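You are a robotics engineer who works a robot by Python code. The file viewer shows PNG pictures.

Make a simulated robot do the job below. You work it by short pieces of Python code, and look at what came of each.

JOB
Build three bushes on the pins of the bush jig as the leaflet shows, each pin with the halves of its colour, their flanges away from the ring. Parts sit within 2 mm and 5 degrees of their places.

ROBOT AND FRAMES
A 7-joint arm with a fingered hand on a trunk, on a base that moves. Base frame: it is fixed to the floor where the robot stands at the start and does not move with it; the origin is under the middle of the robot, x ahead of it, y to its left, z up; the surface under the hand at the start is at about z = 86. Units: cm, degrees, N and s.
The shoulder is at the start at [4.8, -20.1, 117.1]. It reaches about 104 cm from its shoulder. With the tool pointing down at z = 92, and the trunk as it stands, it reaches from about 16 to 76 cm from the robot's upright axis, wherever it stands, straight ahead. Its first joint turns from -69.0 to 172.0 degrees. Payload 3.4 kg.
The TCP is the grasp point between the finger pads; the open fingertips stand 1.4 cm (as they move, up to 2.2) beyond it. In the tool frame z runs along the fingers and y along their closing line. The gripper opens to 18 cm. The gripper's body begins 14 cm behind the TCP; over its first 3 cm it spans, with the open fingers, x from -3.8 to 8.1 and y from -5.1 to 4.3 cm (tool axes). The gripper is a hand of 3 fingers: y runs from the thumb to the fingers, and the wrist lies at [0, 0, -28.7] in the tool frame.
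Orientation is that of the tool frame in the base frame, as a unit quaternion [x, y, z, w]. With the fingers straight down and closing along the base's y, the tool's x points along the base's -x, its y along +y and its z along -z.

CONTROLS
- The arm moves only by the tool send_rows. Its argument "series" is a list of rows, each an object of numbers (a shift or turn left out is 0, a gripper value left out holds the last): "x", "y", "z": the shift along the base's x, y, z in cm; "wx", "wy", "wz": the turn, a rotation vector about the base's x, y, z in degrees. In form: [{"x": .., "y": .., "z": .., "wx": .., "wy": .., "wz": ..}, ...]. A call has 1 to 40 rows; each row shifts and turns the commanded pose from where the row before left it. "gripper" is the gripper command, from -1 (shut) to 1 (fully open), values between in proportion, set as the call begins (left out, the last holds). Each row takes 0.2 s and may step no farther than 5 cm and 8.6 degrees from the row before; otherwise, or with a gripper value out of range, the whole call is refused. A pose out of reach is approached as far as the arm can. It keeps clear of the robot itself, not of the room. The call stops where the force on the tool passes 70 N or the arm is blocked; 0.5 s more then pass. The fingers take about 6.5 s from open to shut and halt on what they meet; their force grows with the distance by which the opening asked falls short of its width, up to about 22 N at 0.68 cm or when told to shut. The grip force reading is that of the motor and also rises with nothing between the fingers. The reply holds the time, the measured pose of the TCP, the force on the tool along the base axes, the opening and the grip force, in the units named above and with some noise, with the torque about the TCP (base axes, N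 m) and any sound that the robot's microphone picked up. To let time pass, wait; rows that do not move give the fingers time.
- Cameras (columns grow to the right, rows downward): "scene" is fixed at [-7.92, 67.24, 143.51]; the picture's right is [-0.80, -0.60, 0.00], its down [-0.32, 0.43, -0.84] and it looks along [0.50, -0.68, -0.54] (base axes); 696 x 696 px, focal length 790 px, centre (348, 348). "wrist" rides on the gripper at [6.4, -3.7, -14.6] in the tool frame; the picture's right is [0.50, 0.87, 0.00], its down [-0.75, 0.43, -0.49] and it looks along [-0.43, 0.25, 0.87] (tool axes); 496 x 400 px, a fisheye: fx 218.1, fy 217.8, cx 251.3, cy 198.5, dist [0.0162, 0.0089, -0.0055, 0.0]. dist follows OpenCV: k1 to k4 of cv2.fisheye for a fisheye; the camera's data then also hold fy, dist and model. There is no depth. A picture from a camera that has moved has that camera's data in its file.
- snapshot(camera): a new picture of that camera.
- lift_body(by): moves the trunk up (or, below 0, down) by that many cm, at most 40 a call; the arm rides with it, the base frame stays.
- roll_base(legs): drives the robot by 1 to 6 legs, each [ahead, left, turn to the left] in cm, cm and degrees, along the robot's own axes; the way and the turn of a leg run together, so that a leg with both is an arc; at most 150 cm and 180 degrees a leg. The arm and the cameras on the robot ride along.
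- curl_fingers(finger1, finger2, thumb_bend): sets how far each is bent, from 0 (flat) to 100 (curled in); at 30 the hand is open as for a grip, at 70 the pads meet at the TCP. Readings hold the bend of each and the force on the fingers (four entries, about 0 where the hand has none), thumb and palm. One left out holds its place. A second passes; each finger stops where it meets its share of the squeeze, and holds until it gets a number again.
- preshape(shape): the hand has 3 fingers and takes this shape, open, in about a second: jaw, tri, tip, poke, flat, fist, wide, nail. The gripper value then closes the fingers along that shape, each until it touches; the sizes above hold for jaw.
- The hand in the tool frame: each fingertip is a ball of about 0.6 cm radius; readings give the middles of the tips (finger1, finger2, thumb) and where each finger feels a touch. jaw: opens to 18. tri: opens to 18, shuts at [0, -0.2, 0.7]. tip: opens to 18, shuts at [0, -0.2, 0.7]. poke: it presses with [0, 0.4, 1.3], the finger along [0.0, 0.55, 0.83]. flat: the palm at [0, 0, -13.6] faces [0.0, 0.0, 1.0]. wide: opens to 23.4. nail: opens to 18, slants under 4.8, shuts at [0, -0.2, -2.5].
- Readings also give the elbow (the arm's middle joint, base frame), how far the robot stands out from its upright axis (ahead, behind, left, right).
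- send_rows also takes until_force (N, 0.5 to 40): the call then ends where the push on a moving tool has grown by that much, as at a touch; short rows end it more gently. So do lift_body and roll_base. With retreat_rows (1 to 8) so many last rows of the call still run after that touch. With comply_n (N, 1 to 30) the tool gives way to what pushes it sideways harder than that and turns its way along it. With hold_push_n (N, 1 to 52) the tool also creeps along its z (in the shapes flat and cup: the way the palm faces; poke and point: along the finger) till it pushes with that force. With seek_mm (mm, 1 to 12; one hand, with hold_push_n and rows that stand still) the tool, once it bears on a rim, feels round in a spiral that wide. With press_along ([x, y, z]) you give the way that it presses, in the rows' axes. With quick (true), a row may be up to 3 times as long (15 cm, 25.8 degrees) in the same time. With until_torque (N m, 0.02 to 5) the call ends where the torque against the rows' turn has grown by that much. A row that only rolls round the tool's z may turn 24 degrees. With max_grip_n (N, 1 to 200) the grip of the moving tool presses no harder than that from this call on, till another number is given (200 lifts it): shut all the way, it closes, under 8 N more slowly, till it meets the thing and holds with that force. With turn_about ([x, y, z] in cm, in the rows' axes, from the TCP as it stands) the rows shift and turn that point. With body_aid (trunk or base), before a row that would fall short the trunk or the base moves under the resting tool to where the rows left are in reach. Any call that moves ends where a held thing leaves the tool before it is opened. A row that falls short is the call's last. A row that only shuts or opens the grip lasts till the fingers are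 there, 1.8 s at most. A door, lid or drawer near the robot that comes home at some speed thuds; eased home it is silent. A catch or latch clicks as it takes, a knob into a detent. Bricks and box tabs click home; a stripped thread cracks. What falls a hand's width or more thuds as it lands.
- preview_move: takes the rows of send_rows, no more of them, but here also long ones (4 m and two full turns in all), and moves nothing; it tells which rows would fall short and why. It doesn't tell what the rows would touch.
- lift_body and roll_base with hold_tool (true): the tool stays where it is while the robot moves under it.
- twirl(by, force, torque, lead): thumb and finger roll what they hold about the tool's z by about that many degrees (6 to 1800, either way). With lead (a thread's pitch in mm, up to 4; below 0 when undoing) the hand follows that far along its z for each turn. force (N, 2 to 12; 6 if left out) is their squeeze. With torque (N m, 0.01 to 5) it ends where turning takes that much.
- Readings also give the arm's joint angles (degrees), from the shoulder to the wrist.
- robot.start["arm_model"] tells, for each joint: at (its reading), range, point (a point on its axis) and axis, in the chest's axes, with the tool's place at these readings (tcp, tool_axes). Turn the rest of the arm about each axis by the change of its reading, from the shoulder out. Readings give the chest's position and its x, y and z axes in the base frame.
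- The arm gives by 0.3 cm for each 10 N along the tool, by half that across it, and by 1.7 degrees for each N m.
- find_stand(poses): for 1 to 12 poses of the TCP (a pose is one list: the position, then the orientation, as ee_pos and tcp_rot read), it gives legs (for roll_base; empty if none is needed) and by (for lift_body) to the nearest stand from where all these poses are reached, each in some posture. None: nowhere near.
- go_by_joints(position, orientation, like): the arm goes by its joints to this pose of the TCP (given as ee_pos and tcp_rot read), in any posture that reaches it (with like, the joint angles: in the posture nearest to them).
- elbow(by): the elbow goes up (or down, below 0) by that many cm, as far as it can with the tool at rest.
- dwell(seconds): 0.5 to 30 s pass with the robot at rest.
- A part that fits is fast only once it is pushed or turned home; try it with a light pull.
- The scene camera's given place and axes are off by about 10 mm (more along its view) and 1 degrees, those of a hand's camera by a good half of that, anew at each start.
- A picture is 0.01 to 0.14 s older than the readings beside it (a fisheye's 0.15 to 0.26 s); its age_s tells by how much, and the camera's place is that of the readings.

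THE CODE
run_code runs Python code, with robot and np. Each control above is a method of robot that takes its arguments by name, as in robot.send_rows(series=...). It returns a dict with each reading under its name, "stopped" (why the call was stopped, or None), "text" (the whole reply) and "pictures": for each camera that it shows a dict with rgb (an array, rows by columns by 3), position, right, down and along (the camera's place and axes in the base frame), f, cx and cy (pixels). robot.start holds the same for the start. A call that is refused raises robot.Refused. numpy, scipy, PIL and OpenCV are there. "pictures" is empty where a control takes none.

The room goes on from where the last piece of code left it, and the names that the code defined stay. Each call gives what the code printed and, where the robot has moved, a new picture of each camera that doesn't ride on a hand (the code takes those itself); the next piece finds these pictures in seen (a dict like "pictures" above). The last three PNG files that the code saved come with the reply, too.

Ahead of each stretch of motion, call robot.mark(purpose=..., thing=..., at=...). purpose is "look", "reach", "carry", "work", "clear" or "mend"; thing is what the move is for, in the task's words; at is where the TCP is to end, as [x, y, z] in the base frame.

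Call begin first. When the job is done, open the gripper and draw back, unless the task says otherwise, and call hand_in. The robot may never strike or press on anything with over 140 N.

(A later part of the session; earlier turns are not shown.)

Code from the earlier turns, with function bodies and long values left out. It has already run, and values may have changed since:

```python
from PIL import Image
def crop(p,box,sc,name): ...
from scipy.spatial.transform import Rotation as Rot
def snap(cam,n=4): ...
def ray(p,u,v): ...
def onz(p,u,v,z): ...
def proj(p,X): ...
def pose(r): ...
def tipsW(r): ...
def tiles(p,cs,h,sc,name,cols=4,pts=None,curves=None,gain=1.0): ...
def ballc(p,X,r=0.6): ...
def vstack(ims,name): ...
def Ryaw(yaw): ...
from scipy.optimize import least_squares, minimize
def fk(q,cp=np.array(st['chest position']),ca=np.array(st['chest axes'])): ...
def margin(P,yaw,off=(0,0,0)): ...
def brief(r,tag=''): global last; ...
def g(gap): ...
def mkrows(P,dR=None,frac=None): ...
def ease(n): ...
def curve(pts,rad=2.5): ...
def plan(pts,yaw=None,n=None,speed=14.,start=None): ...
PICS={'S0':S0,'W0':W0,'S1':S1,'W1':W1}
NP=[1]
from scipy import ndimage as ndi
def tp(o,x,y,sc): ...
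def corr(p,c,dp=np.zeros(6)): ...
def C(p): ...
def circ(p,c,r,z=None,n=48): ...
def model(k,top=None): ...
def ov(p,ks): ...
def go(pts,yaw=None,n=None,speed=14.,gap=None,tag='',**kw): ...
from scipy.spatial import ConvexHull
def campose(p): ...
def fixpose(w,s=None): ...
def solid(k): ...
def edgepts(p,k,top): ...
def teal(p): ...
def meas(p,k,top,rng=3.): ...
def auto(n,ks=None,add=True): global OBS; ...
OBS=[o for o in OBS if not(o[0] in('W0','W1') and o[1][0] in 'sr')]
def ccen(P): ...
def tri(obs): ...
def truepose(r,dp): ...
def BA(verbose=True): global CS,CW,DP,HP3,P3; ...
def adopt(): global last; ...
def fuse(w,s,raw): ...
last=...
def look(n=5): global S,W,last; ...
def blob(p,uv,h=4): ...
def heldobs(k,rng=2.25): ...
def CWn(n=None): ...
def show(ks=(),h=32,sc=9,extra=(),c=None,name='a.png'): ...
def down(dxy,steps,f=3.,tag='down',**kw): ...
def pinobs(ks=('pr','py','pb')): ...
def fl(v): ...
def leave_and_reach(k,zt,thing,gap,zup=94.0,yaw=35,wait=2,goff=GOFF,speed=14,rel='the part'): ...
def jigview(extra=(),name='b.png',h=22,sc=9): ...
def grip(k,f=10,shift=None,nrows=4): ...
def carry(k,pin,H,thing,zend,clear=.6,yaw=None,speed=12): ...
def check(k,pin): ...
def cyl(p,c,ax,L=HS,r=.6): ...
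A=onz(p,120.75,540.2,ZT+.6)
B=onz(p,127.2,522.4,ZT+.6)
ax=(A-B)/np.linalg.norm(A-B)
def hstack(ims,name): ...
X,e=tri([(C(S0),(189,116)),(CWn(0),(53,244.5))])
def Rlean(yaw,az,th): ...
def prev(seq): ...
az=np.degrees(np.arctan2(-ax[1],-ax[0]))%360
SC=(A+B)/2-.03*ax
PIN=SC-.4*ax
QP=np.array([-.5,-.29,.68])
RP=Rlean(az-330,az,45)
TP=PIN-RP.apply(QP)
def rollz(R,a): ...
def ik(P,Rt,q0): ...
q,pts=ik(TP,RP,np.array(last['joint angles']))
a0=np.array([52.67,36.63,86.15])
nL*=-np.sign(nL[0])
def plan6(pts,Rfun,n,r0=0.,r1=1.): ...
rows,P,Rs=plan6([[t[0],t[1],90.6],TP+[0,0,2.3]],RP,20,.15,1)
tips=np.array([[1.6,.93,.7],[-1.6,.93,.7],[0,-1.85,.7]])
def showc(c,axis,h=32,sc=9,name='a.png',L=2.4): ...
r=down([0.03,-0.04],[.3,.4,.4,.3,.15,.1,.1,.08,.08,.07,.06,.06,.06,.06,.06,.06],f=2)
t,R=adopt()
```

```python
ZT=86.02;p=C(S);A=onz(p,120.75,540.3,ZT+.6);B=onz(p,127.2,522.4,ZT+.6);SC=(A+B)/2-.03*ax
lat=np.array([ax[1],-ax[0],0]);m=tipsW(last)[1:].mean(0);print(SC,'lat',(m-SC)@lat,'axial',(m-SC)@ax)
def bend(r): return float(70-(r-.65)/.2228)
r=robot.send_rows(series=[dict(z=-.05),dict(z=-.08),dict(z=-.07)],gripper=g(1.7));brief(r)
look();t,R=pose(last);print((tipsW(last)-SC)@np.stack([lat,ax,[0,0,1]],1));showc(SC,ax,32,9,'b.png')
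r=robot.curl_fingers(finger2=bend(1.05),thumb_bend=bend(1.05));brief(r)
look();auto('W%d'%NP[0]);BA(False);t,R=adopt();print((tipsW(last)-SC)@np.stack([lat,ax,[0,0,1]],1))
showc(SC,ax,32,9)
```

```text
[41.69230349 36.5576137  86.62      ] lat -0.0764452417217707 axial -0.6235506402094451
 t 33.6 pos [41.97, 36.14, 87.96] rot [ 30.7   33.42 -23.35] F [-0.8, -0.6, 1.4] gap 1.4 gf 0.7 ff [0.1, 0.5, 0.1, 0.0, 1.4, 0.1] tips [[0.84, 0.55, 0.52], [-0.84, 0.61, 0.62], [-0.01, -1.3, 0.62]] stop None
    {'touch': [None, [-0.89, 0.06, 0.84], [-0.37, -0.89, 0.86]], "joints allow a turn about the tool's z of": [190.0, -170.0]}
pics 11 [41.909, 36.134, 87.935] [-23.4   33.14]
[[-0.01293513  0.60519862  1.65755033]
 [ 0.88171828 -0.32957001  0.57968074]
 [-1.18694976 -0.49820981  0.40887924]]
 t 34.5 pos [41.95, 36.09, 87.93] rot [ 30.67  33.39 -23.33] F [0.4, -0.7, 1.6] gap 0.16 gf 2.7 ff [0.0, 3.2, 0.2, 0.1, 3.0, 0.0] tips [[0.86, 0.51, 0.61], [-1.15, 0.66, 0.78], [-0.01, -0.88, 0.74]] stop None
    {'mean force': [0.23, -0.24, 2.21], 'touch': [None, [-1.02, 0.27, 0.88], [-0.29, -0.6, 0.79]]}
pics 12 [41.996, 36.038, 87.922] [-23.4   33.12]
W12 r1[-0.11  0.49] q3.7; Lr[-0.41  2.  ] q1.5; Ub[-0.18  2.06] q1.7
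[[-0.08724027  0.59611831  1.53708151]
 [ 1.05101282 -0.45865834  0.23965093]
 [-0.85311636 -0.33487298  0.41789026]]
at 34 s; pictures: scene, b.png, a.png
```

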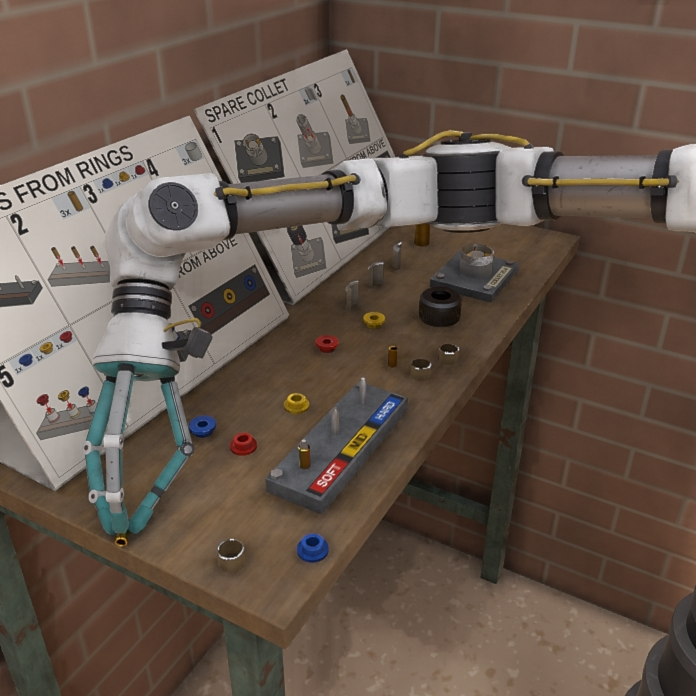

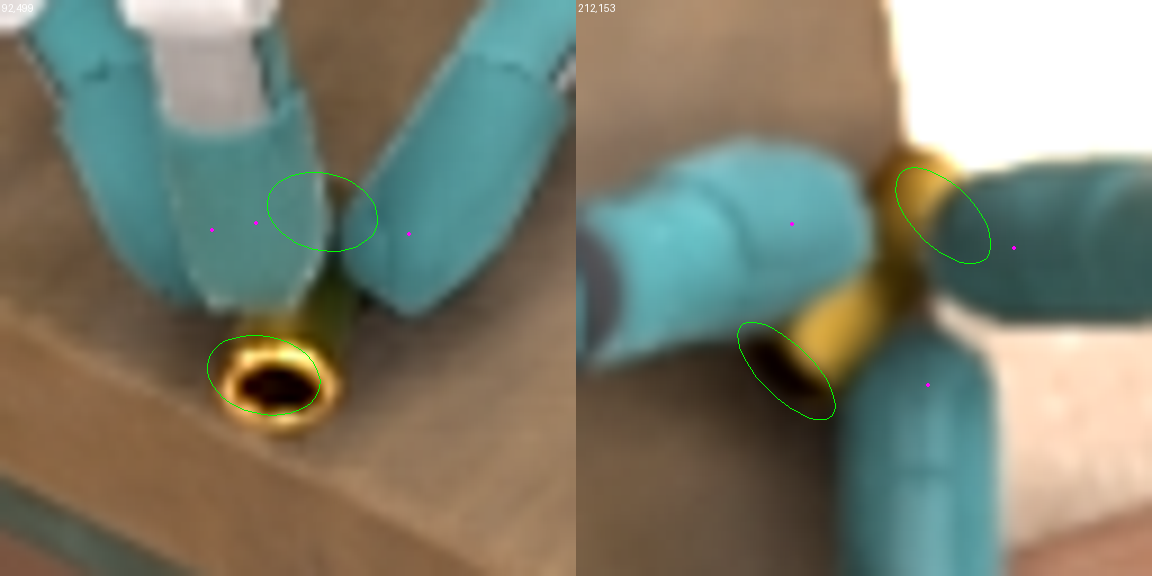

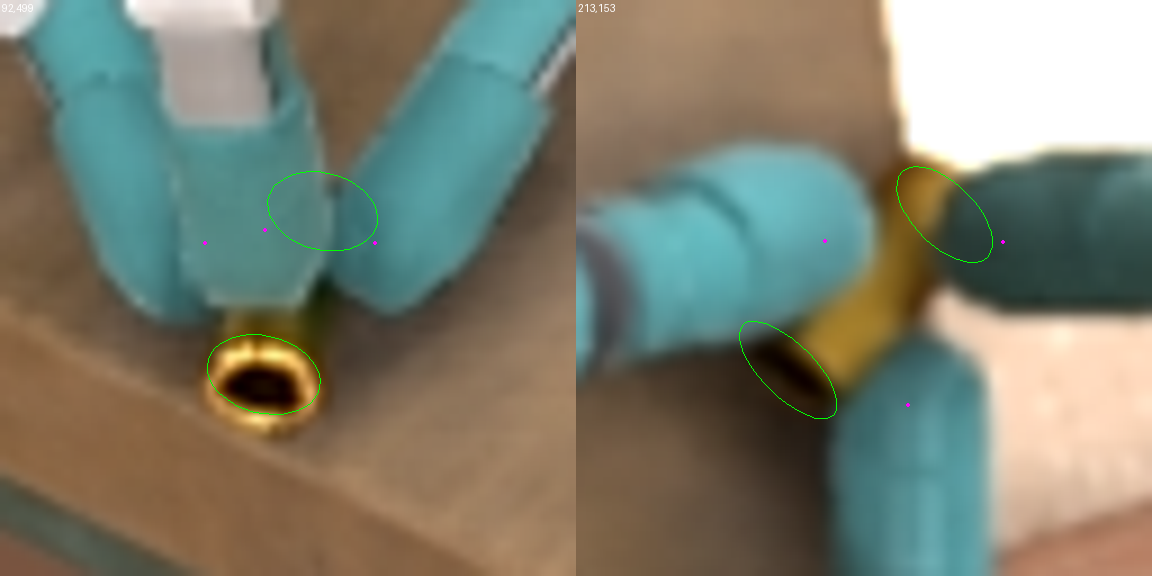

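```python
t,R=pose(last);HC=R.T@(SC-t);HA=R.T@ax;Wref=W
robot.mark(purpose='mend',thing='second brass sleeve, away from the edge',at=fl(t+[0.5,-6,.6]))
rows=[dict(x=.05,y=-.08,z=.08),dict(x=.15,y=-.25,z=.14),dict(x=.2,y=-.5,z=.14),dict(x=.1,y=-.9,z=.1),dict(y=-1.3,z=.06),dict(y=-1.4,z=.04),dict(y=-1.1,z=.04),dict(y=-.5)]
r=robot.send_rows(series=rows);brief(r)
look();auto('W%d'%NP[0]);BA(False);t,R=adopt();print(t+R@HC)
showc(t+R@HC,R@HA,32,9)
```

```text
t 36.2 pos [42.3, 30.64, 88.35] rot [ 30.81  33.3  -23.47] F [-0.3, -0.4, -0.1] gap 0.38 gf 0.1 ff [0.0, 0.0, 0.1, 0.0, 0.1, 0.0] tips [[0.86, 0.51, 0.61], [-0.86, 0.61, 0.71], [-0.02, -1.11, 0.75]] stop stopped in row 8: the held thing left the tool; the commanded pose is now the measured one
    {"joints allow a turn about the tool's z of": [200.0, -170.0], 'stopped in row 8': 'the held thing left the tool; the commanded pose is now the measured one'}
pics 13 [42.302, 30.636, 88.376] [-23.27  33.24]
W13 r1[-0.87 -0.89] q3.5; Lr[-1.3  -1.19] q1.3; Lb[-0.79 -0.44] q2.1; Ub[-0.58 -0.04] q1.0
[42.12169791 31.19017297 87.09133994]
at 36 s; pictures: scene, a.png
```

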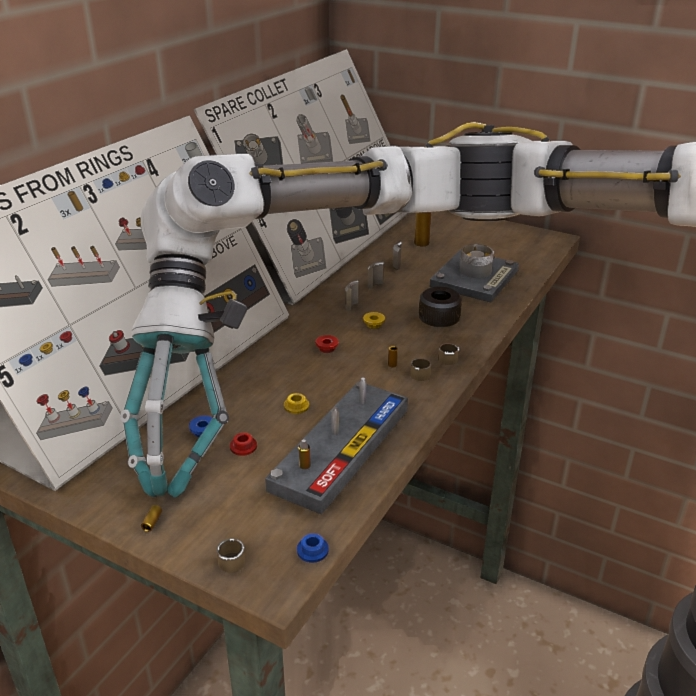

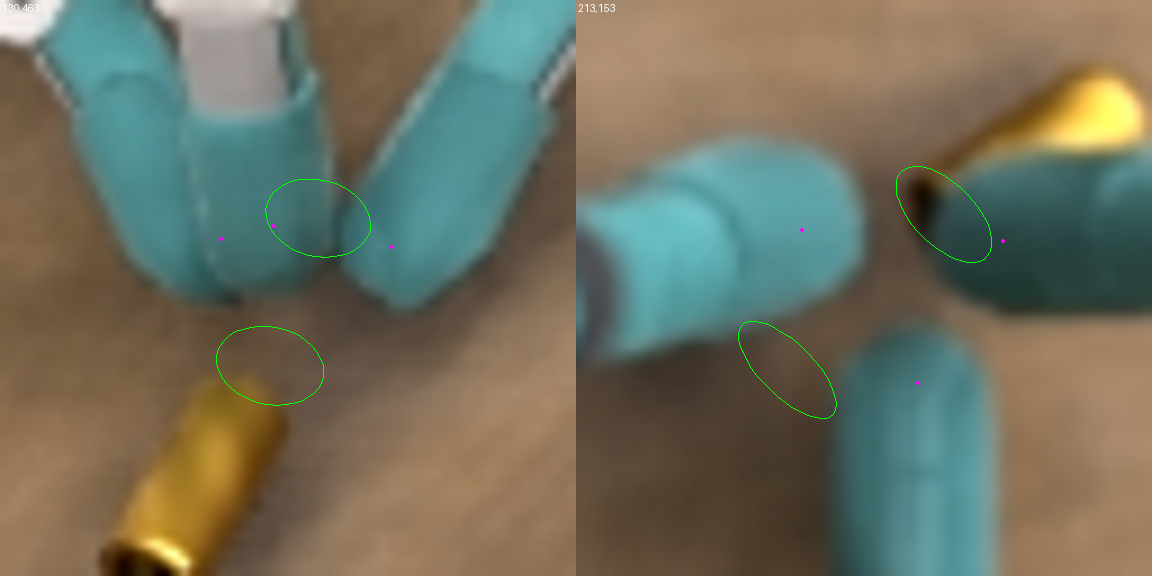

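```python
BA()
Sx=snap('scene',6);print(np.abs(Sx['rgb']-S['rgb'])[495:540,130:170].max())
tiles(Sx,[(152,515)],24,20,'a.png',gain=1.5)
hstack([tiles(PICS['W10'],[(245,184)],24,12,None,gain=1.8),tiles(W,[(262,172)],24,12,None,gain=1.8)],'w.png')
```

```text
CS [ 0.24  0.64 -0.48 -0.17 -0.1  -0.27] CW [ 0.22  0.09 -1.3   0.07 -0.15 -0.16] dl [0.12 0.01] cost 66.2 zsd [0.07 0.06 0.06 0.07]
s1[43.03 34.6  88.58]; s2[36.22 34.72 88.58]; s3[37.64 -3.91 88.58]; r1[31.07 32.72 87.77]; r2[33.55 -4.15 87.77]; r3[32.54 -9.33 87.77]; Lr[41.71 19.79 87.27]; Ly[41.82 10.42 87.27]; Lb[25.86 27.06 87.27]; Ur[46.72 -1.77 87.27]; Uy[ 45.3  -10.64  87.27]; Ub[47.14 20.63 87.27]; pr[32.76 19.82 91.39]; py[33.59 13.48 91.39]; pb[34.41  7.14 91.39]
DP {7: [0.13, 0.06, 0.19, -0.1, -0.01, -0.03], 8: [0.06, 0.01, 0.02, -0.04, -0.04, -0.05], 9: [-0.01, -0.07, 0.01, -0.03, -0.02, 0.21], 10: [-0.05, -0.01, -0.01, -0.03, -0.0, -0.02], 12: [-0.08, 0.01, -0.04, 0.02, -0.0, -0.05], 13: [0.05, 0.05, -0.03, 0.08, 0.14, -0.05]} H {'s2': [-0.1, 0.21, -0.27]}
[(('heldz', 's2'), [2.0])]
1.8333333333333286
at 36 s; pictures: a.png, w.png
```

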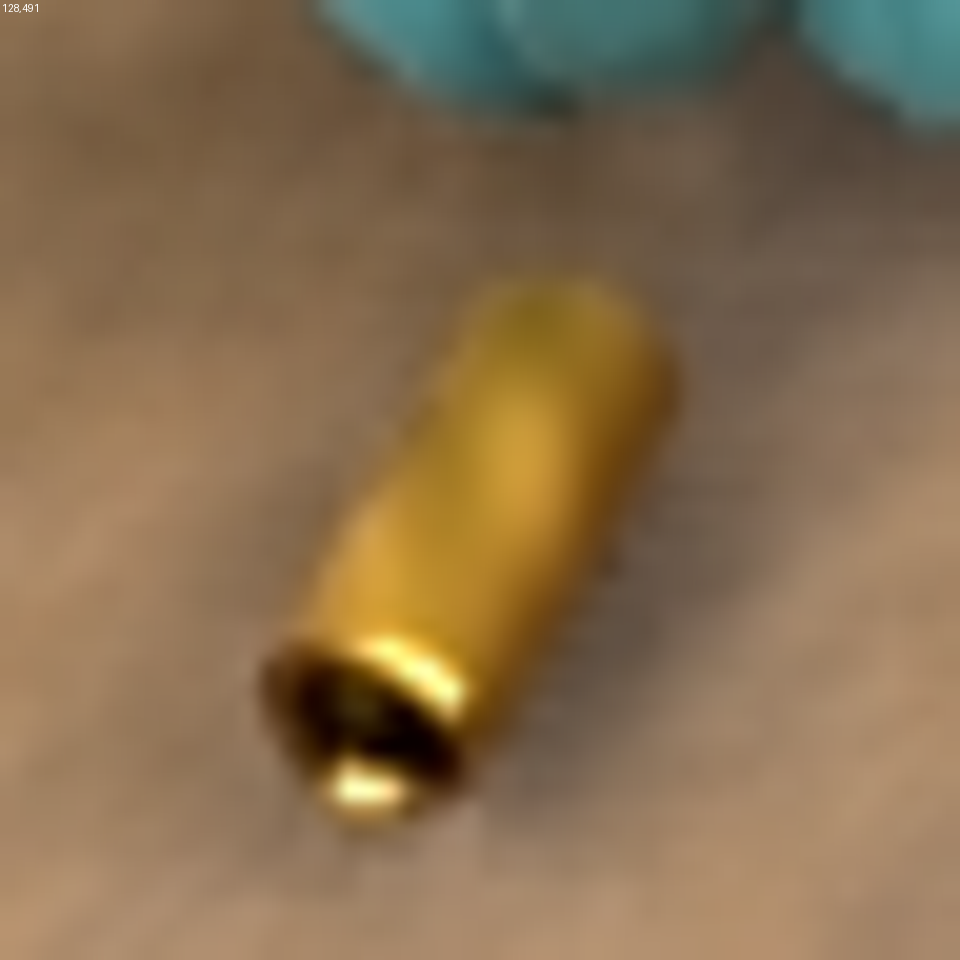

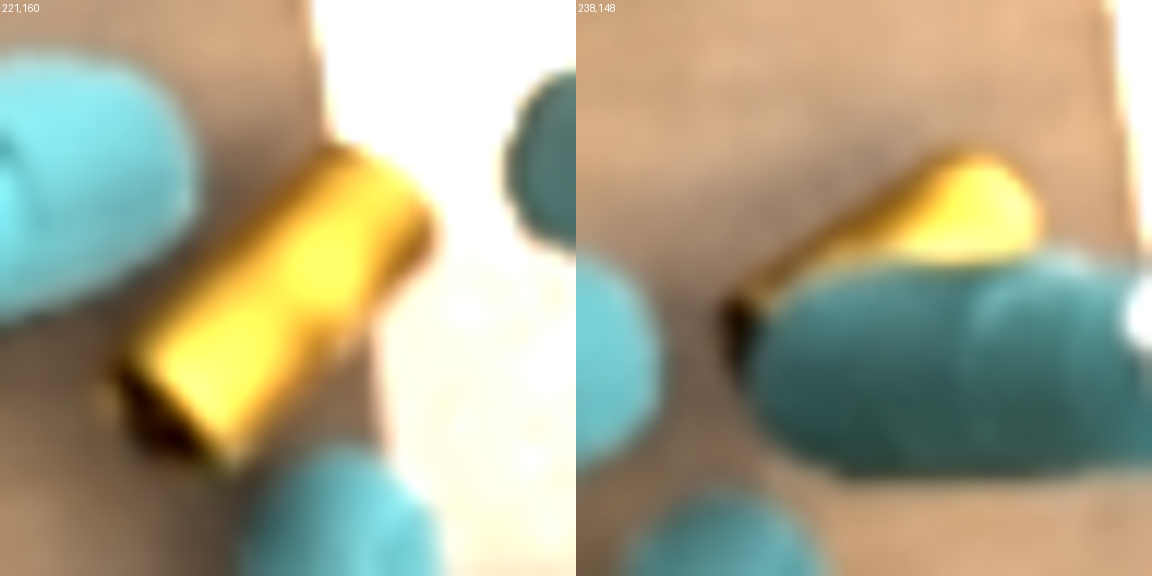

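```python
ZT=86.04;p=C(S);A=onz(p,145.9,526.6,ZT+.6);B=onz(p,156,508.75,ZT+.6);ax=(A-B)/np.linalg.norm(A-B);SC=(A+B)/2
az=np.degrees(np.arctan2(-ax[1],-ax[0]))%360;lat=np.array([ax[1],-ax[0],0]);print(SC,az,np.linalg.norm(A-B))
RP=Rlean(az-330,az,45);PIN=SC-.3*ax;TP=PIN-RP.apply(QP)
t,R=adopt()
rows,P,Rs=plan6([t+[0,0,1.3],TP+[0,0,1.9]],RP,8,.1,1)
robot.mark(purpose='mend',thing='second brass sleeve, which lies on its side',at=fl(TP))
r=robot.send_rows(series=rows,gripper=g(2.3));brief(r)
def rel(): print('tips lat/ax/up',((tipsW(last)-SC)@np.stack([lat,ax,[0,0,1]],1)).round(2).tolist())
def upd(v=False):
    look();auto('W%d'%NP[0]);BA(v);return adopt()
t,R=upd();rel();showc(SC,ax,32,9,L=2.5)
```

```text
[40.9731717 33.7670742 86.64     ] 295.57128594392583 2.502607277121038
 t 38.3 pos [41.1, 33.37, 89.37] rot [ 33.39  30.89 -32.79] F [0.7, -0.2, -0.7] gap 2.3 gf 0.0 ff [0.0, 0.0, 0.1, 0.0, 0.0, 0.0] tips [[1.66, 0.9, 0.7], [-1.55, 0.86, 0.73], [-0.01, -1.79, 0.7]] stop None
    {"joints allow a turn about the tool's z of": [190.0, -190.0]}
pics 14 [41.153, 33.413, 89.416] [-17.47  36.43]
W14 r1[1.61 0.34] q3.6; Lr[ 1.18 -1.62] q1.4; Lb[2.33 0.27] q2.0; Ub[ 0.31 -1.45] q1.0
tips lat/ax/up [[-0.1, 1.36, 3.65], [1.48, -0.6, 1.65], [-1.59, -0.63, 1.69]]
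at 38 s; pictures: scene, a.png
```

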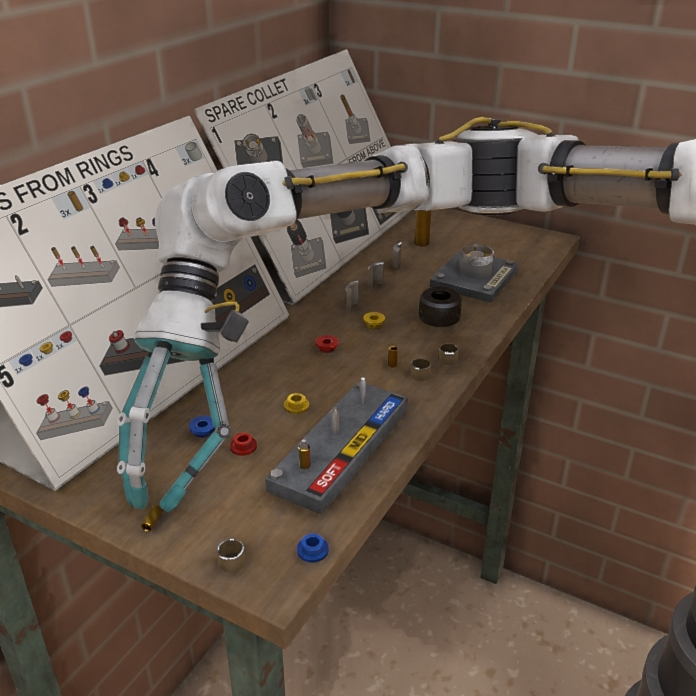

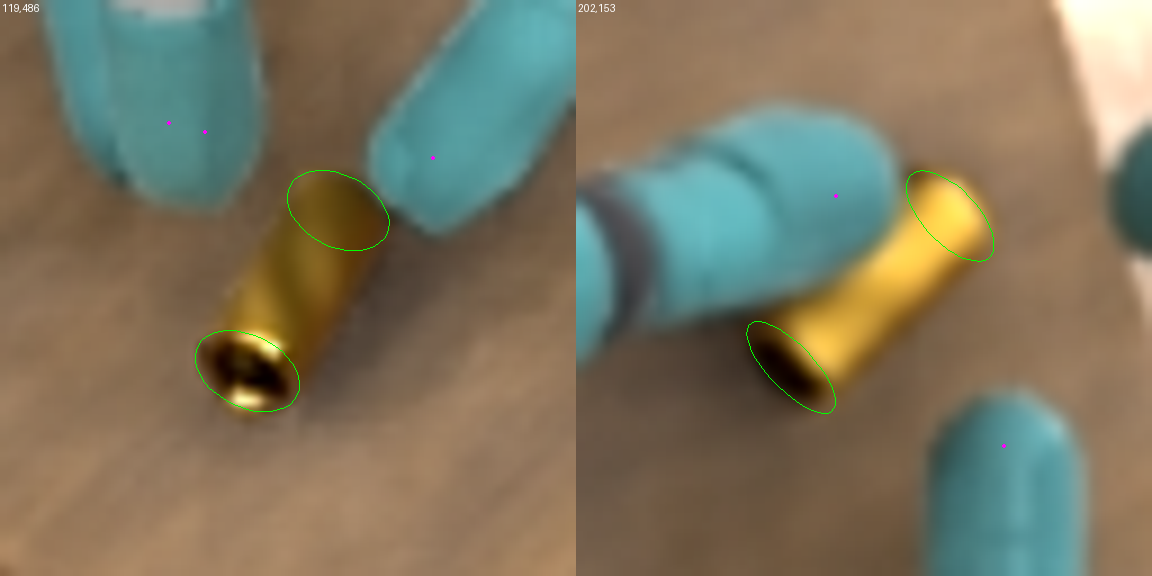

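```python
r=down(.05*lat[:2],[.3,.4,.3,.15,.1,.1,.08,.08,.07,.06,.06,.06,.06,.06,.06,.06],f=7)
print(r['wrist_torque']);rel()
r=robot.curl_fingers(finger2=bend(.7),thumb_bend=bend(.9));brief(r)
t,R=upd();rel();showc(SC,ax,32,9,L=2.5)
def trel():
    t,R=pose(last);print('touch lat/ax/up',[None if q is None else ((t+R@np.array(q)-SC)@np.stack([lat,ax,[0,0,1]],1)).round(2).tolist() for q in last.get('touch',[])])
trel()
```

```text
down t 42.5 pos [41.2, 33.43, 87.95] rot [ 33.42  31.03 -32.82] F [0.6, 1.0, 1.8] gap 2.33 gf 0.0 ff [0.0, 0.0, 0.0, 0.0, 2.2, 0.0] tips [[1.66, 0.9, 0.7], [-1.55, 0.86, 0.73], [-0.01, -1.79, 0.7]] stop stopped in row 16: the force on the tool changed by as much as was asked; the commanded pose now lies on the row's line, as far along as the tool got
    {'touch': [None, None, [-0.4, -1.99, 1.4]], "joints allow a turn about the tool's z of": [190.0, -180.0], 'stopped in row 16': "the force on the tool changed by as much as was asked; the commanded pose now lies on the row's line, as far along as the tool got"}
went 1.51 of 2.0
[-0.01, -0.01, 0.0]
tips lat/ax/up [[0.02, 1.43, 2.15], [1.58, -0.54, 0.15], [-1.49, -0.54, 0.18]]
 t 43.8 pos [41.18, 33.52, 87.74] rot [ 33.39  30.89 -32.79] F [0.1, 0.0, 0.4] gap 1.05 gf 2.8 ff [0.1, 3.5, 0.1, 0.0, 3.2, 0.0] tips [[1.66, 0.9, 0.7], [-0.98, 0.63, 0.73], [0.05, -1.1, 0.68]] stop None
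    {'mean force': [-0.09, 0.12, 0.96], 'touch': [None, [-0.86, 0.22, 0.89], [-0.31, -0.79, 0.77]]}
pics 15 [41.195, 33.464, 87.71] [-17.45  36.45]
W15 r1[-0.77  0.75] q3.8; Lr[-0.05  0.24] q1.5; Lb[-0.75  1.11] q2.0; Ub[-0.7  -0.21] q1.0
tips lat/ax/up [[0.01, 1.5, 1.97], [1.09, -0.2, 0.24], [-0.92, -0.21, 0.3]]
touch lat/ax/up [None, [0.68, -0.15, 0.06], [-0.47, -0.26, 0.13]]
at 44 s; pictures: scene, a.png
```

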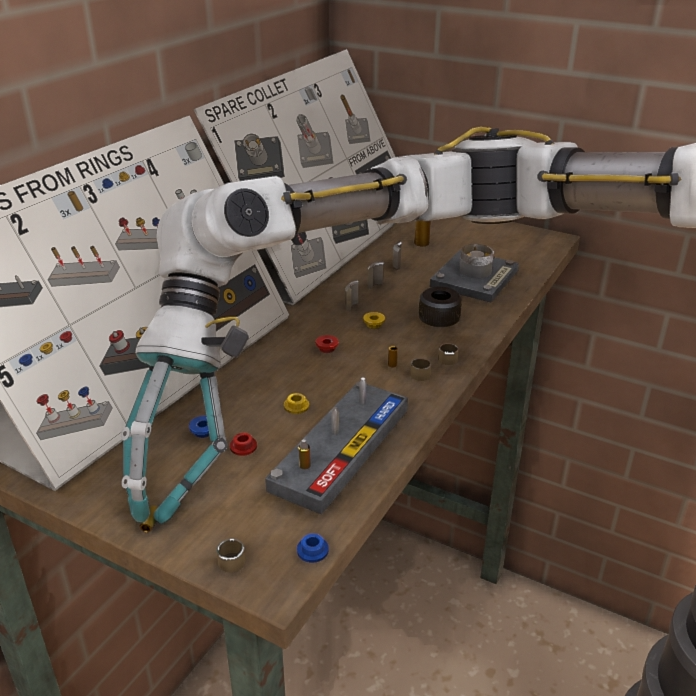

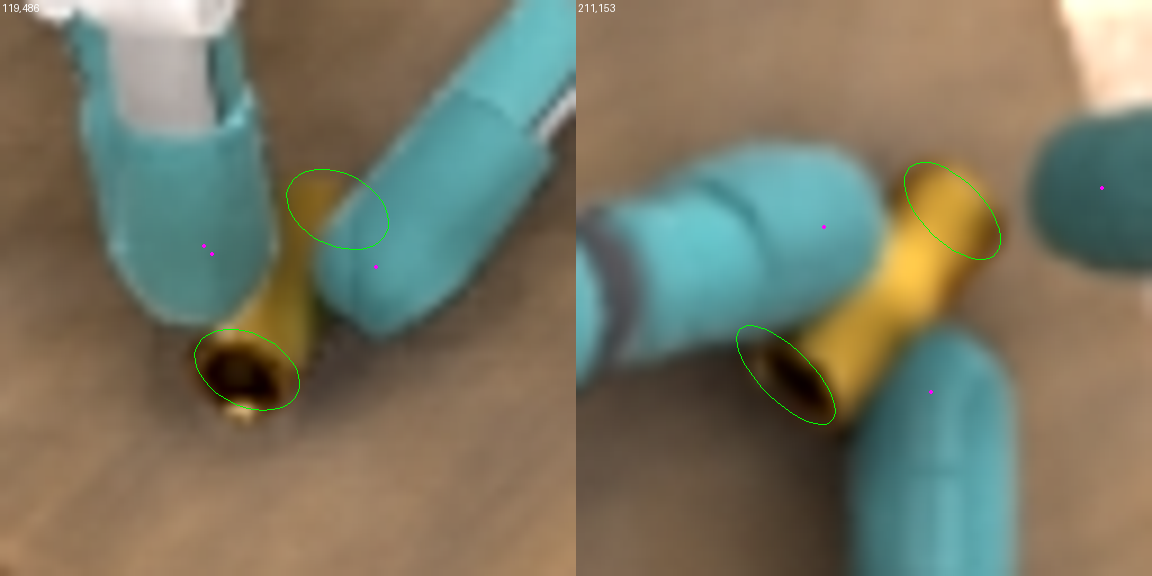

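```python
r=down([0,0],[.06,.06,.06,.06,.05,.05],f=8);rel();trel()
r=robot.send_rows(series=[dict(z=.25),dict(z=.4),dict(z=.35),dict(z=.15)]);brief(r)
t,R=upd();rel();trel();showc(SC+[0,0,.8],ax,32,9,L=2.5)
```

```text
down t 45.7 pos [41.16, 33.28, 87.73] rot [ 33.53  31.03 -32.7 ] F [-0.9, -0.2, 5.3] gap 1.05 gf 4.8 ff [0.0, 3.7, 0.1, 0.0, 7.0, 0.0] tips [[1.66, 0.9, 0.7], [-0.9, 0.68, 0.79], [0.05, -1.1, 0.68]] stop None
    {'touch': [None, [-0.82, 0.34, 0.88], [-0.31, -0.99, 1.09]], "joints allow a turn about the tool's z of": [190.0, -180.0]}
went 0.05 of 0.34
tips lat/ax/up [[-0.09, 1.31, 1.93], [1.0, -0.27, 0.22], [-1.02, -0.4, 0.25]]
touch lat/ax/up [None, [0.66, -0.28, 0.09], [-0.74, -0.29, -0.22]]
 t 46.9 pos [41.1, 33.43, 88.67] rot [ 33.42  30.91 -32.82] F [0.1, 0.2, -0.1] gap 1.12 gf 3.0 ff [0.0, 3.1, 0.0, 0.0, 3.2, 0.0] tips [[1.66, 0.9, 0.7], [-0.96, 0.5, 0.84], [0.01, -1.17, 0.81]] stop None
    {'touch': [None, [-0.83, 0.15, 0.87], [-0.33, -0.82, 0.81]], "joints allow a turn about the tool's z of": [190.0, -180.0]}
pics 16 [41.106, 33.38, 88.66] [-17.44  36.45]
W16 r1[ 0.29 -0.99] q3.8; Lr[-1.23  0.1 ] q1.4; Lb[-0.31 -1.2 ] q2.0; Ub[-0.5   1.21] q1.0
tips lat/ax/up [[-0.05, 1.45, 2.74], [0.91, -0.2, 0.89], [-1.02, -0.21, 0.92]]
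touch lat/ax/up [None, [0.54, -0.22, 0.83], [-0.55, -0.3, 0.84]]
at 47 s; pictures: scene, a.png
```

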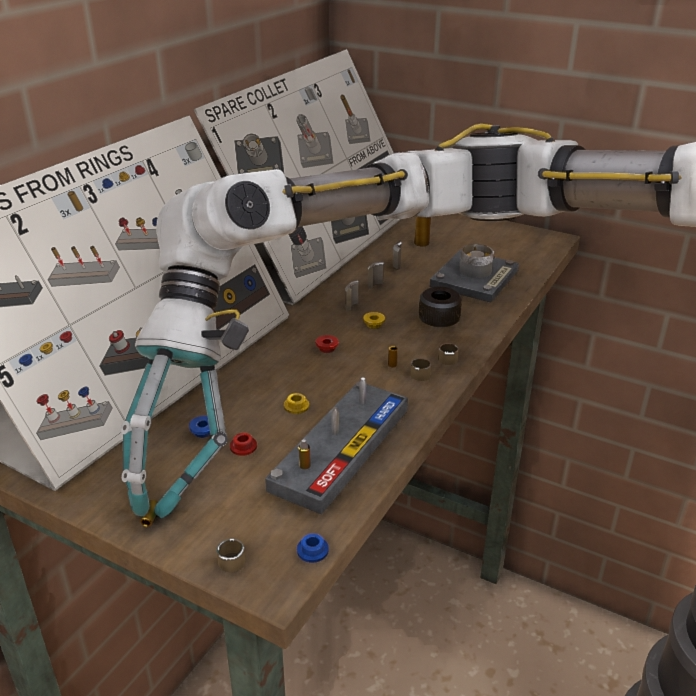

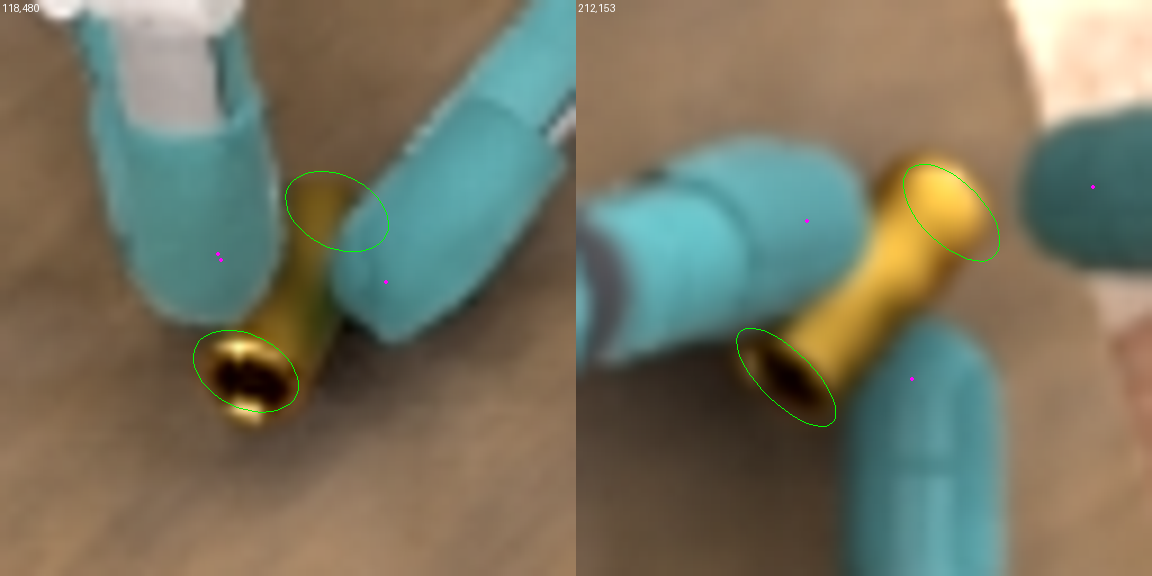

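```python
def fitcyl(c0,a0,cams=None,L=2.5,bore=True,prior=(.15,8)):
    cams=cams or [(C(S),S),(CWn(),W)];a0=np.array(a0,float);a0/=np.linalg.norm(a0);e1=np.cross(a0,[.3,.1,1.]);e1/=np.linalg.norm(e1);e2=np.cross(a0,e1)
    data=[]
    for p,im in cams:
        ch=[ndi.gaussian_filter(np.sqrt(np.minimum(im['rgb'][...,c],130)+20.),.6) for c in range(3)]
        ch.append(ndi.gaussian_filter(6*np.log((im['rgb'][...,2]+25)/(im['rgb'][...,0]+25)),.6))
        data.append((p,ch,ndi.gaussian_filter(1.-teal(im),1.)))
    def get(x): a=a0+np.radians(x[3]*30)*e1+np.radians(x[4]*30)*e2;return np.array(c0)+x[:3],a/np.linalg.norm(a)
    def pts(p,c,a):
        q=np.vstack(cyl(p,c,a,L,.58));h=q[ConvexHull(q).vertices];q=np.vstack([h,h[:1]]);s=np.r_[0,np.cumsum(np.linalg.norm(np.diff(q,axis=0),axis=1))];t=np.linspace(0,s[-1],150,endpoint=False)
        e=np.stack([np.interp(t,s,q[:,j]) for j in(0,1)],1);d=np.roll(e,-1,0)-np.roll(e,1,0);d/=np.linalg.norm(d,axis=1)[:,None];return e,np.c_[d[:,1],-d[:,0]]
    def sc(x):
        c,a=get(x);tot=0
        for p,ch,m in data:
            E,N=pts(p,c,a);w=ndi.map_coordinates(m,E.T[::-1],order=1)
            gr=ndi.map_coordinates(ch[3],(E+.8*N).T[::-1],order=1)-ndi.map_coordinates(ch[3],(E-.8*N).T[::-1],order=1)
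            tot-=np.sum(w*gr)/np.sum(w)
        return tot+.03*(np.sum((x[:3]/prior[0])**2)+np.sum((x[3:]*30/prior[1])**2))
    rs=np.random.RandomState(0);best=None
    for i in range(6):
        x0=rs.randn(5)*.06*(i>0);s=minimize(sc,x0,method='Nelder-Mead',options=dict(initial_simplex=np.vstack([x0,x0+.08*np.eye(5)]),xatol=.003,fatol=1e-4))
        if best is None or s.fun<best.fun: best=s
    return get(best.x)
c1,a1=fitcyl(SC+[0,0,.8],ax);t,R=pose(last);print(c1,a1,R.T@(c1-t),R.T@a1);Wa=W
r=robot.dwell(seconds=2);brief(r)
t,R=upd();c2,a2=fitcyl(c1,a1);HC=R.T@(c2-t);HA=R.T@a2;print(c2,a2,HC,HA);trel()
showc(c2,a2,32,9,L=2.5)
hstack([tiles(q,[(245,184)],24,12,None,gain=1.5) for q in(Wa,W)],'w.png')
```

```text
[40.89523495 33.75702573 87.30818242] [-0.43522501  0.89977176 -0.03146369] [-0.47248944 -0.35240005  1.1584085 ] [0.59652453 0.33725036 0.72829986]
 t 48.9 pos [41.11, 33.42, 88.68] rot [ 33.42  30.91 -32.82] F [-0.3, -0.5, 0.4] gap 1.13 gf 3.2 ff [0.0, 3.2, 0.0, 0.0, 3.3, 0.0] tips [[1.66, 0.9, 0.7], [-0.96, 0.5, 0.84], [0.01, -1.17, 0.81]] stop None
    {'mean force': [-0.2, 0.08, -0.09], 'touch': [None, [-0.71, 0.1, 0.88], [-0.33, -0.94, 0.79]]}
pics 17 [41.116, 33.371, 88.666] [-17.44  36.45]
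W17 r1[-0.11 -0.58] q3.8; Lr[-0.96 -0.11] q1.4; Lb[-0.35 -0.63] q2.0; Ub[-0.61  0.69] q1.0
[40.87635674 33.7325742  87.30099589] [-0.42392537  0.9052621  -0.02806803] [-0.50632828 -0.40133529  1.21156435] [0.59238965 0.34976501 0.72576783]
touch lat/ax/up [None, [0.43, -0.17, 0.95], [-0.66, -0.37, 0.88]]
at 49 s; pictures: scene, a.png, w.png
```

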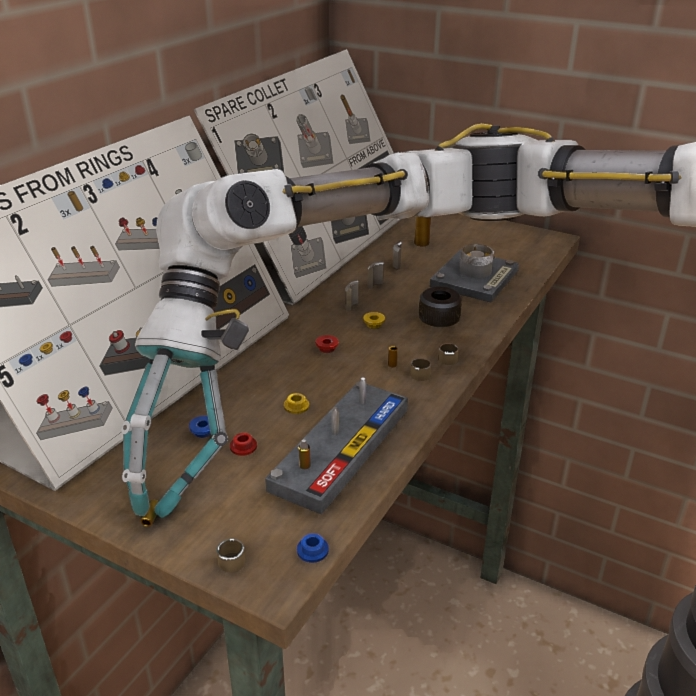

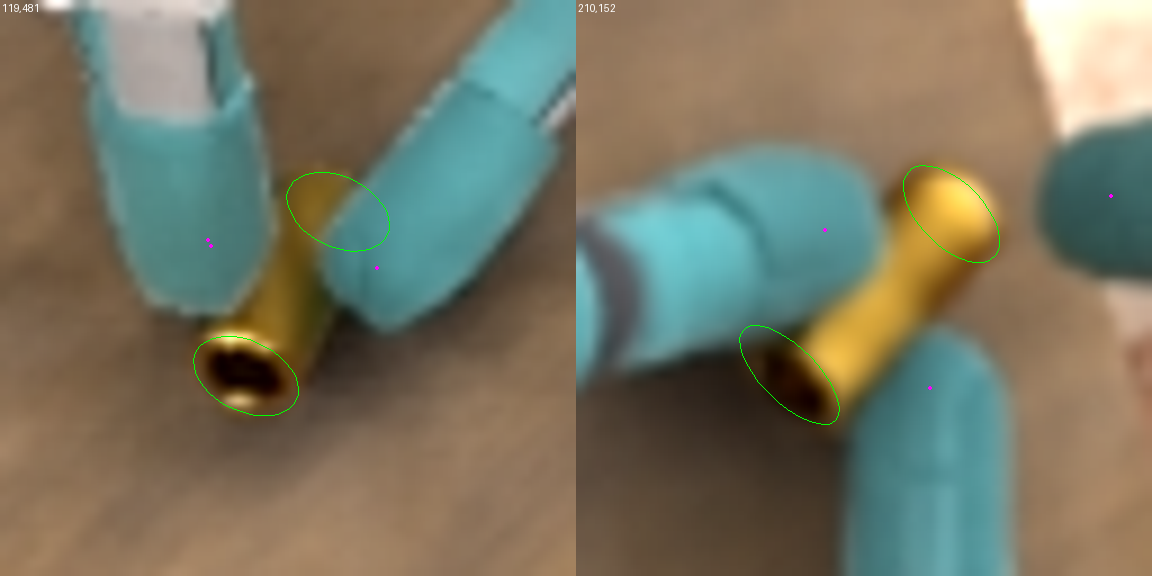

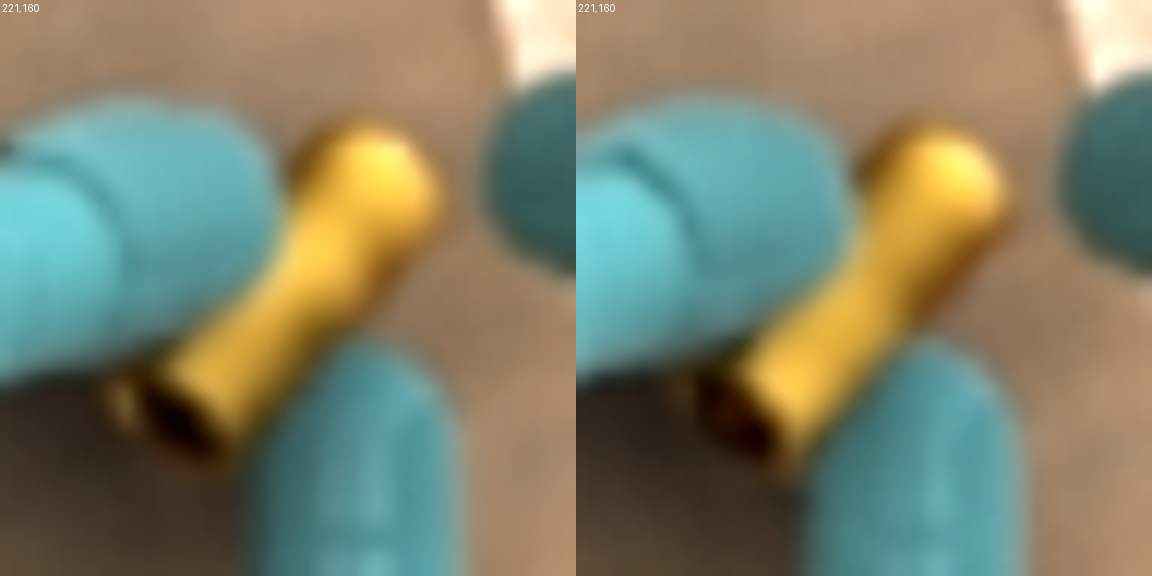

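```python
def ring_pts(p,c,a): return cyl(p,c,a,2.5,.6)+cyl(p,c,a,2.5,.4)
vstack([ (lambda ims:(hstack(ims,'t.png'),Image.open('t.png').copy())[1])([tiles(PICS[n+str(i)],[c],18,11,None,gain=2.0) for i in(15,16,17)]) for n,c in(('S',(152,515)),('W',(245,184)))],'a.png')
import os;os.remove('t.png')
def shift(a,b,u,v,h=5):
    A=np.sqrt(a['rgb']+20);B=np.sqrt(b['rgb']+20);yy,xx=np.mgrid[v-h:v+h+1,u-h:u+h+1]
    f=lambda d:np.concatenate([(ndi.map_coordinates(B[...,c],[yy+d[1],xx+d[0]],order=1)-A[yy,xx,c]).ravel() for c in range(3)])
    return least_squares(f,[.01,.01],diff_step=.1).x.round(2)
for n,uv in(('S',(146,522)),('S',(154,502)),('S',(162,513)),('W',(235,194)),('W',(252,175)),('W',(240,173)),('W',(255,192))): print(n,uv,shift(PICS[n+'16'],PICS[n+'17'],*uv))
```

```text
S (146, 522) [0.2  0.01]
S (154, 502) [0.17 0.05]
S (162, 513) [ 0.26 -0.17]
W (235, 194) [-0.9   0.39]
W (252, 175) [-0.35 -0.16]
W (240, 173) [-0.44 -0.05]
W (255, 192) [-1.36 -0.11]
at 49 s; pictures: a.png
```

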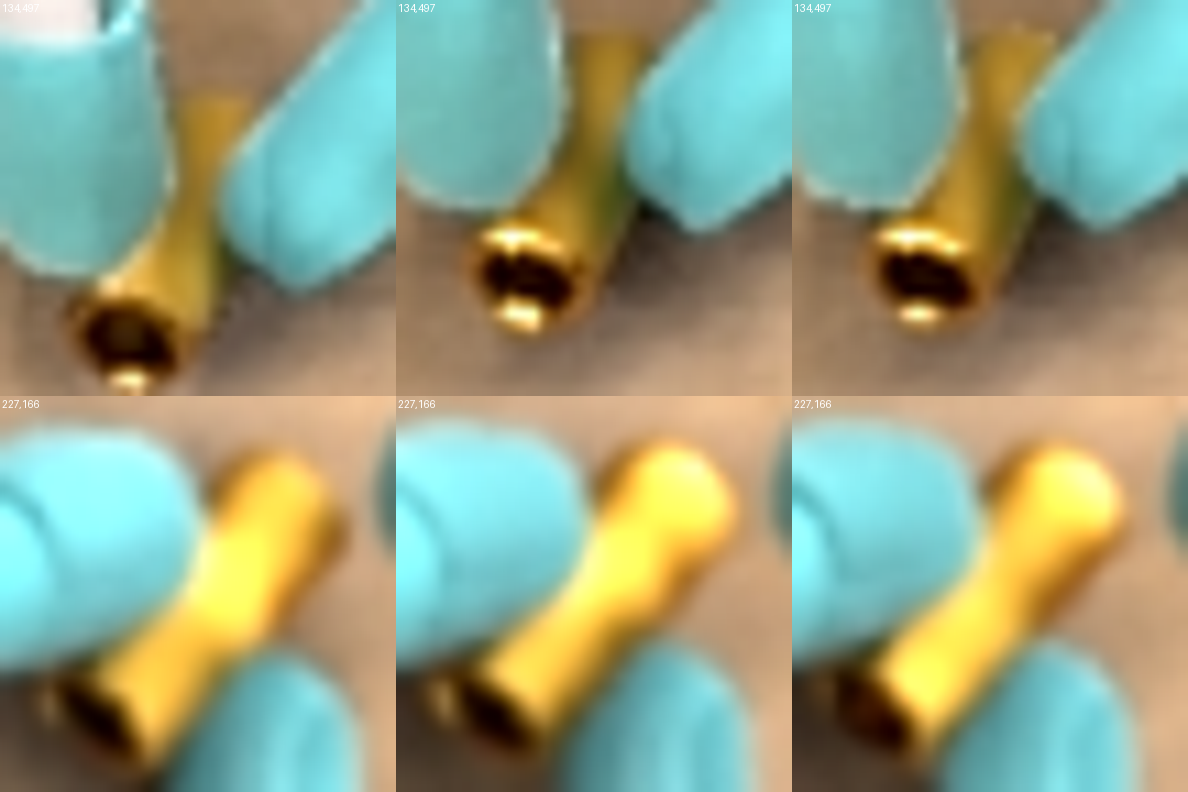

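```python
HC=np.array([-.49,-.38,1.17]);al_=np.radians(41);HA=np.array([np.sin(al_)*.866,np.sin(al_)*.5,np.cos(al_)])
RI=Rlean(155,305,41);print(RI.apply(HA))
tg=P3['py']+[0,0,1.25+1.0]-RI.apply(HC)
t,R=pose(last);Ra=Rot.from_matrix(R);Rb=rollz(RI,180);wv=(Rb*Ra.inv()).as_rotvec();print(np.degrees(wv))
n=27;vel=np.r_[0,.25,.5,.75,np.ones(20),.75,.5,.25];u=np.r_[0,np.cumsum(vel)]/vel.sum()
Rs=[rollz(Rot.from_rotvec(wv*a)*Ra,-180*a) for a in u]
Cv=curve([t,t+[0,-3,7.5],tg+[1,1.5,2.],tg]);s=np.r_[0,np.cumsum(np.linalg.norm(np.diff(Cv,axis=0),axis=1))]
v2=np.r_[.3,.6,.9,np.ones(20),.8,.6,.4,.2];f=np.r_[0,np.cumsum(v2)]/v2.sum();P=np.stack([np.interp(f*s[-1],s,Cv[:,j]) for j in range(3)],1)
def torows(P,Rs): return [dict(zip(('x','y','z','wx','wy','wz'),map(float,np.r_[P[i+1]-P[i],(Rs[i+1]*Rs[i].inv()).as_rotvec(degrees=True)]))) for i in range(len(P)-1)]
rows=torows(P,Rs);print(max(np.linalg.norm([r['wx'],r['wy'],r['wz']]) for r in rows))
body=np.array([[1.66,.9,.7],[3.9,2.25,-2.2],[5.1,2.95,-6.8],[8.7,-5,-15],[-1,.5,.8],[0,-1.2,.8]])
print([round(float((P[i]+Rs[i].apply(body))[:,2].min()),1) for i in range(n+1)])
pv=robot.preview_move(series=rows)['text'];print(pv)
if pv.startswith('every'):
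    robot.mark(purpose='mend',thing='second brass sleeve, turned upright and onto the yellow pin',at=fl(tg-[0,0,3.3]))
    r=robot.send_rows(series=rows);brief(r)
    look();auto('W%d'%NP[0]);BA(False) if any(o[0]=='W%d'%NP[0] for o in OBS) else DP.update({NP[0]:np.zeros(6)})
    t,R=adopt();c=t+R@HC;a=R@HA;print(c,a,P3['py'])
    hstack([tiles(p,[proj(p,c-[0,0,1.5])[0]],40,7,None,curves=cyl(p,c,a,2.5)+ov(p,['py']),gain=1.4) for p in(C(S),CWn())],'a.png');crop(W,(0,0,496,400),2,'w.png')
```

```text
[-1.30741809e-05  4.14339008e-06 -9.99990531e-01]
[-3.3268502  -2.09880083  9.52698179]
8.139840653038998
[87.6, 87.9, 88.6, 89.5, 90.5, 91.5, 92.5, 93.4, 94.2, 94.6, 94.7, 94.7, 94.7, 94.8, 94.8, 94.9, 95.0, 95.1, 94.9, 94.8, 94.7, 94.6, 94.3, 93.9, 93.4, 92.9, 92.5, 92.4]
every row is in reach
fingertips at the last pose, as now bent (base frame): [[34.8, 11.7, 92.4], [33.0, 12.6, 93.9], [34.5, 13.8, 93.9]]
 t 54.8 pos [34.2, 12.42, 94.07] rot [ 41.77 -38.09 146.27] F [-0.6, -0.5, 0.0] gap 1.13 gf 3.1 ff [0.0, 3.3, 0.0, 0.0, 3.4, 0.0] tips [[1.66, 0.9, 0.7], [-0.96, 0.5, 0.84], [0.01, -1.17, 0.81]] stop None
    {'touch': [None, [-0.73, 0.11, 0.87], [-0.27, -0.83, 0.88]], "joints allow a turn about the tool's z of": [360.0, -10.0]}
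pics 18 [34.23, 12.353, 94.033] [-21.81  30.92]
W18 s3[-0.01  0.1 ] q2.1; r1[0.89 1.04] q2.2; r2[ 0.03 -0.22] q3.3; r3[ 0.57 -0.85] q2.8; Lr[0.66 1.55] q1.8; Ly[0.12 1.83] q2.0; Lb[1.05 0.87] q1.9
[33.67441838 13.43768071 93.64165516] [-0.0036378   0.00447058 -0.99997392] [33.53527396 13.45317244 91.43957577]
at 55 s; pictures: scene, a.png, w.png
```

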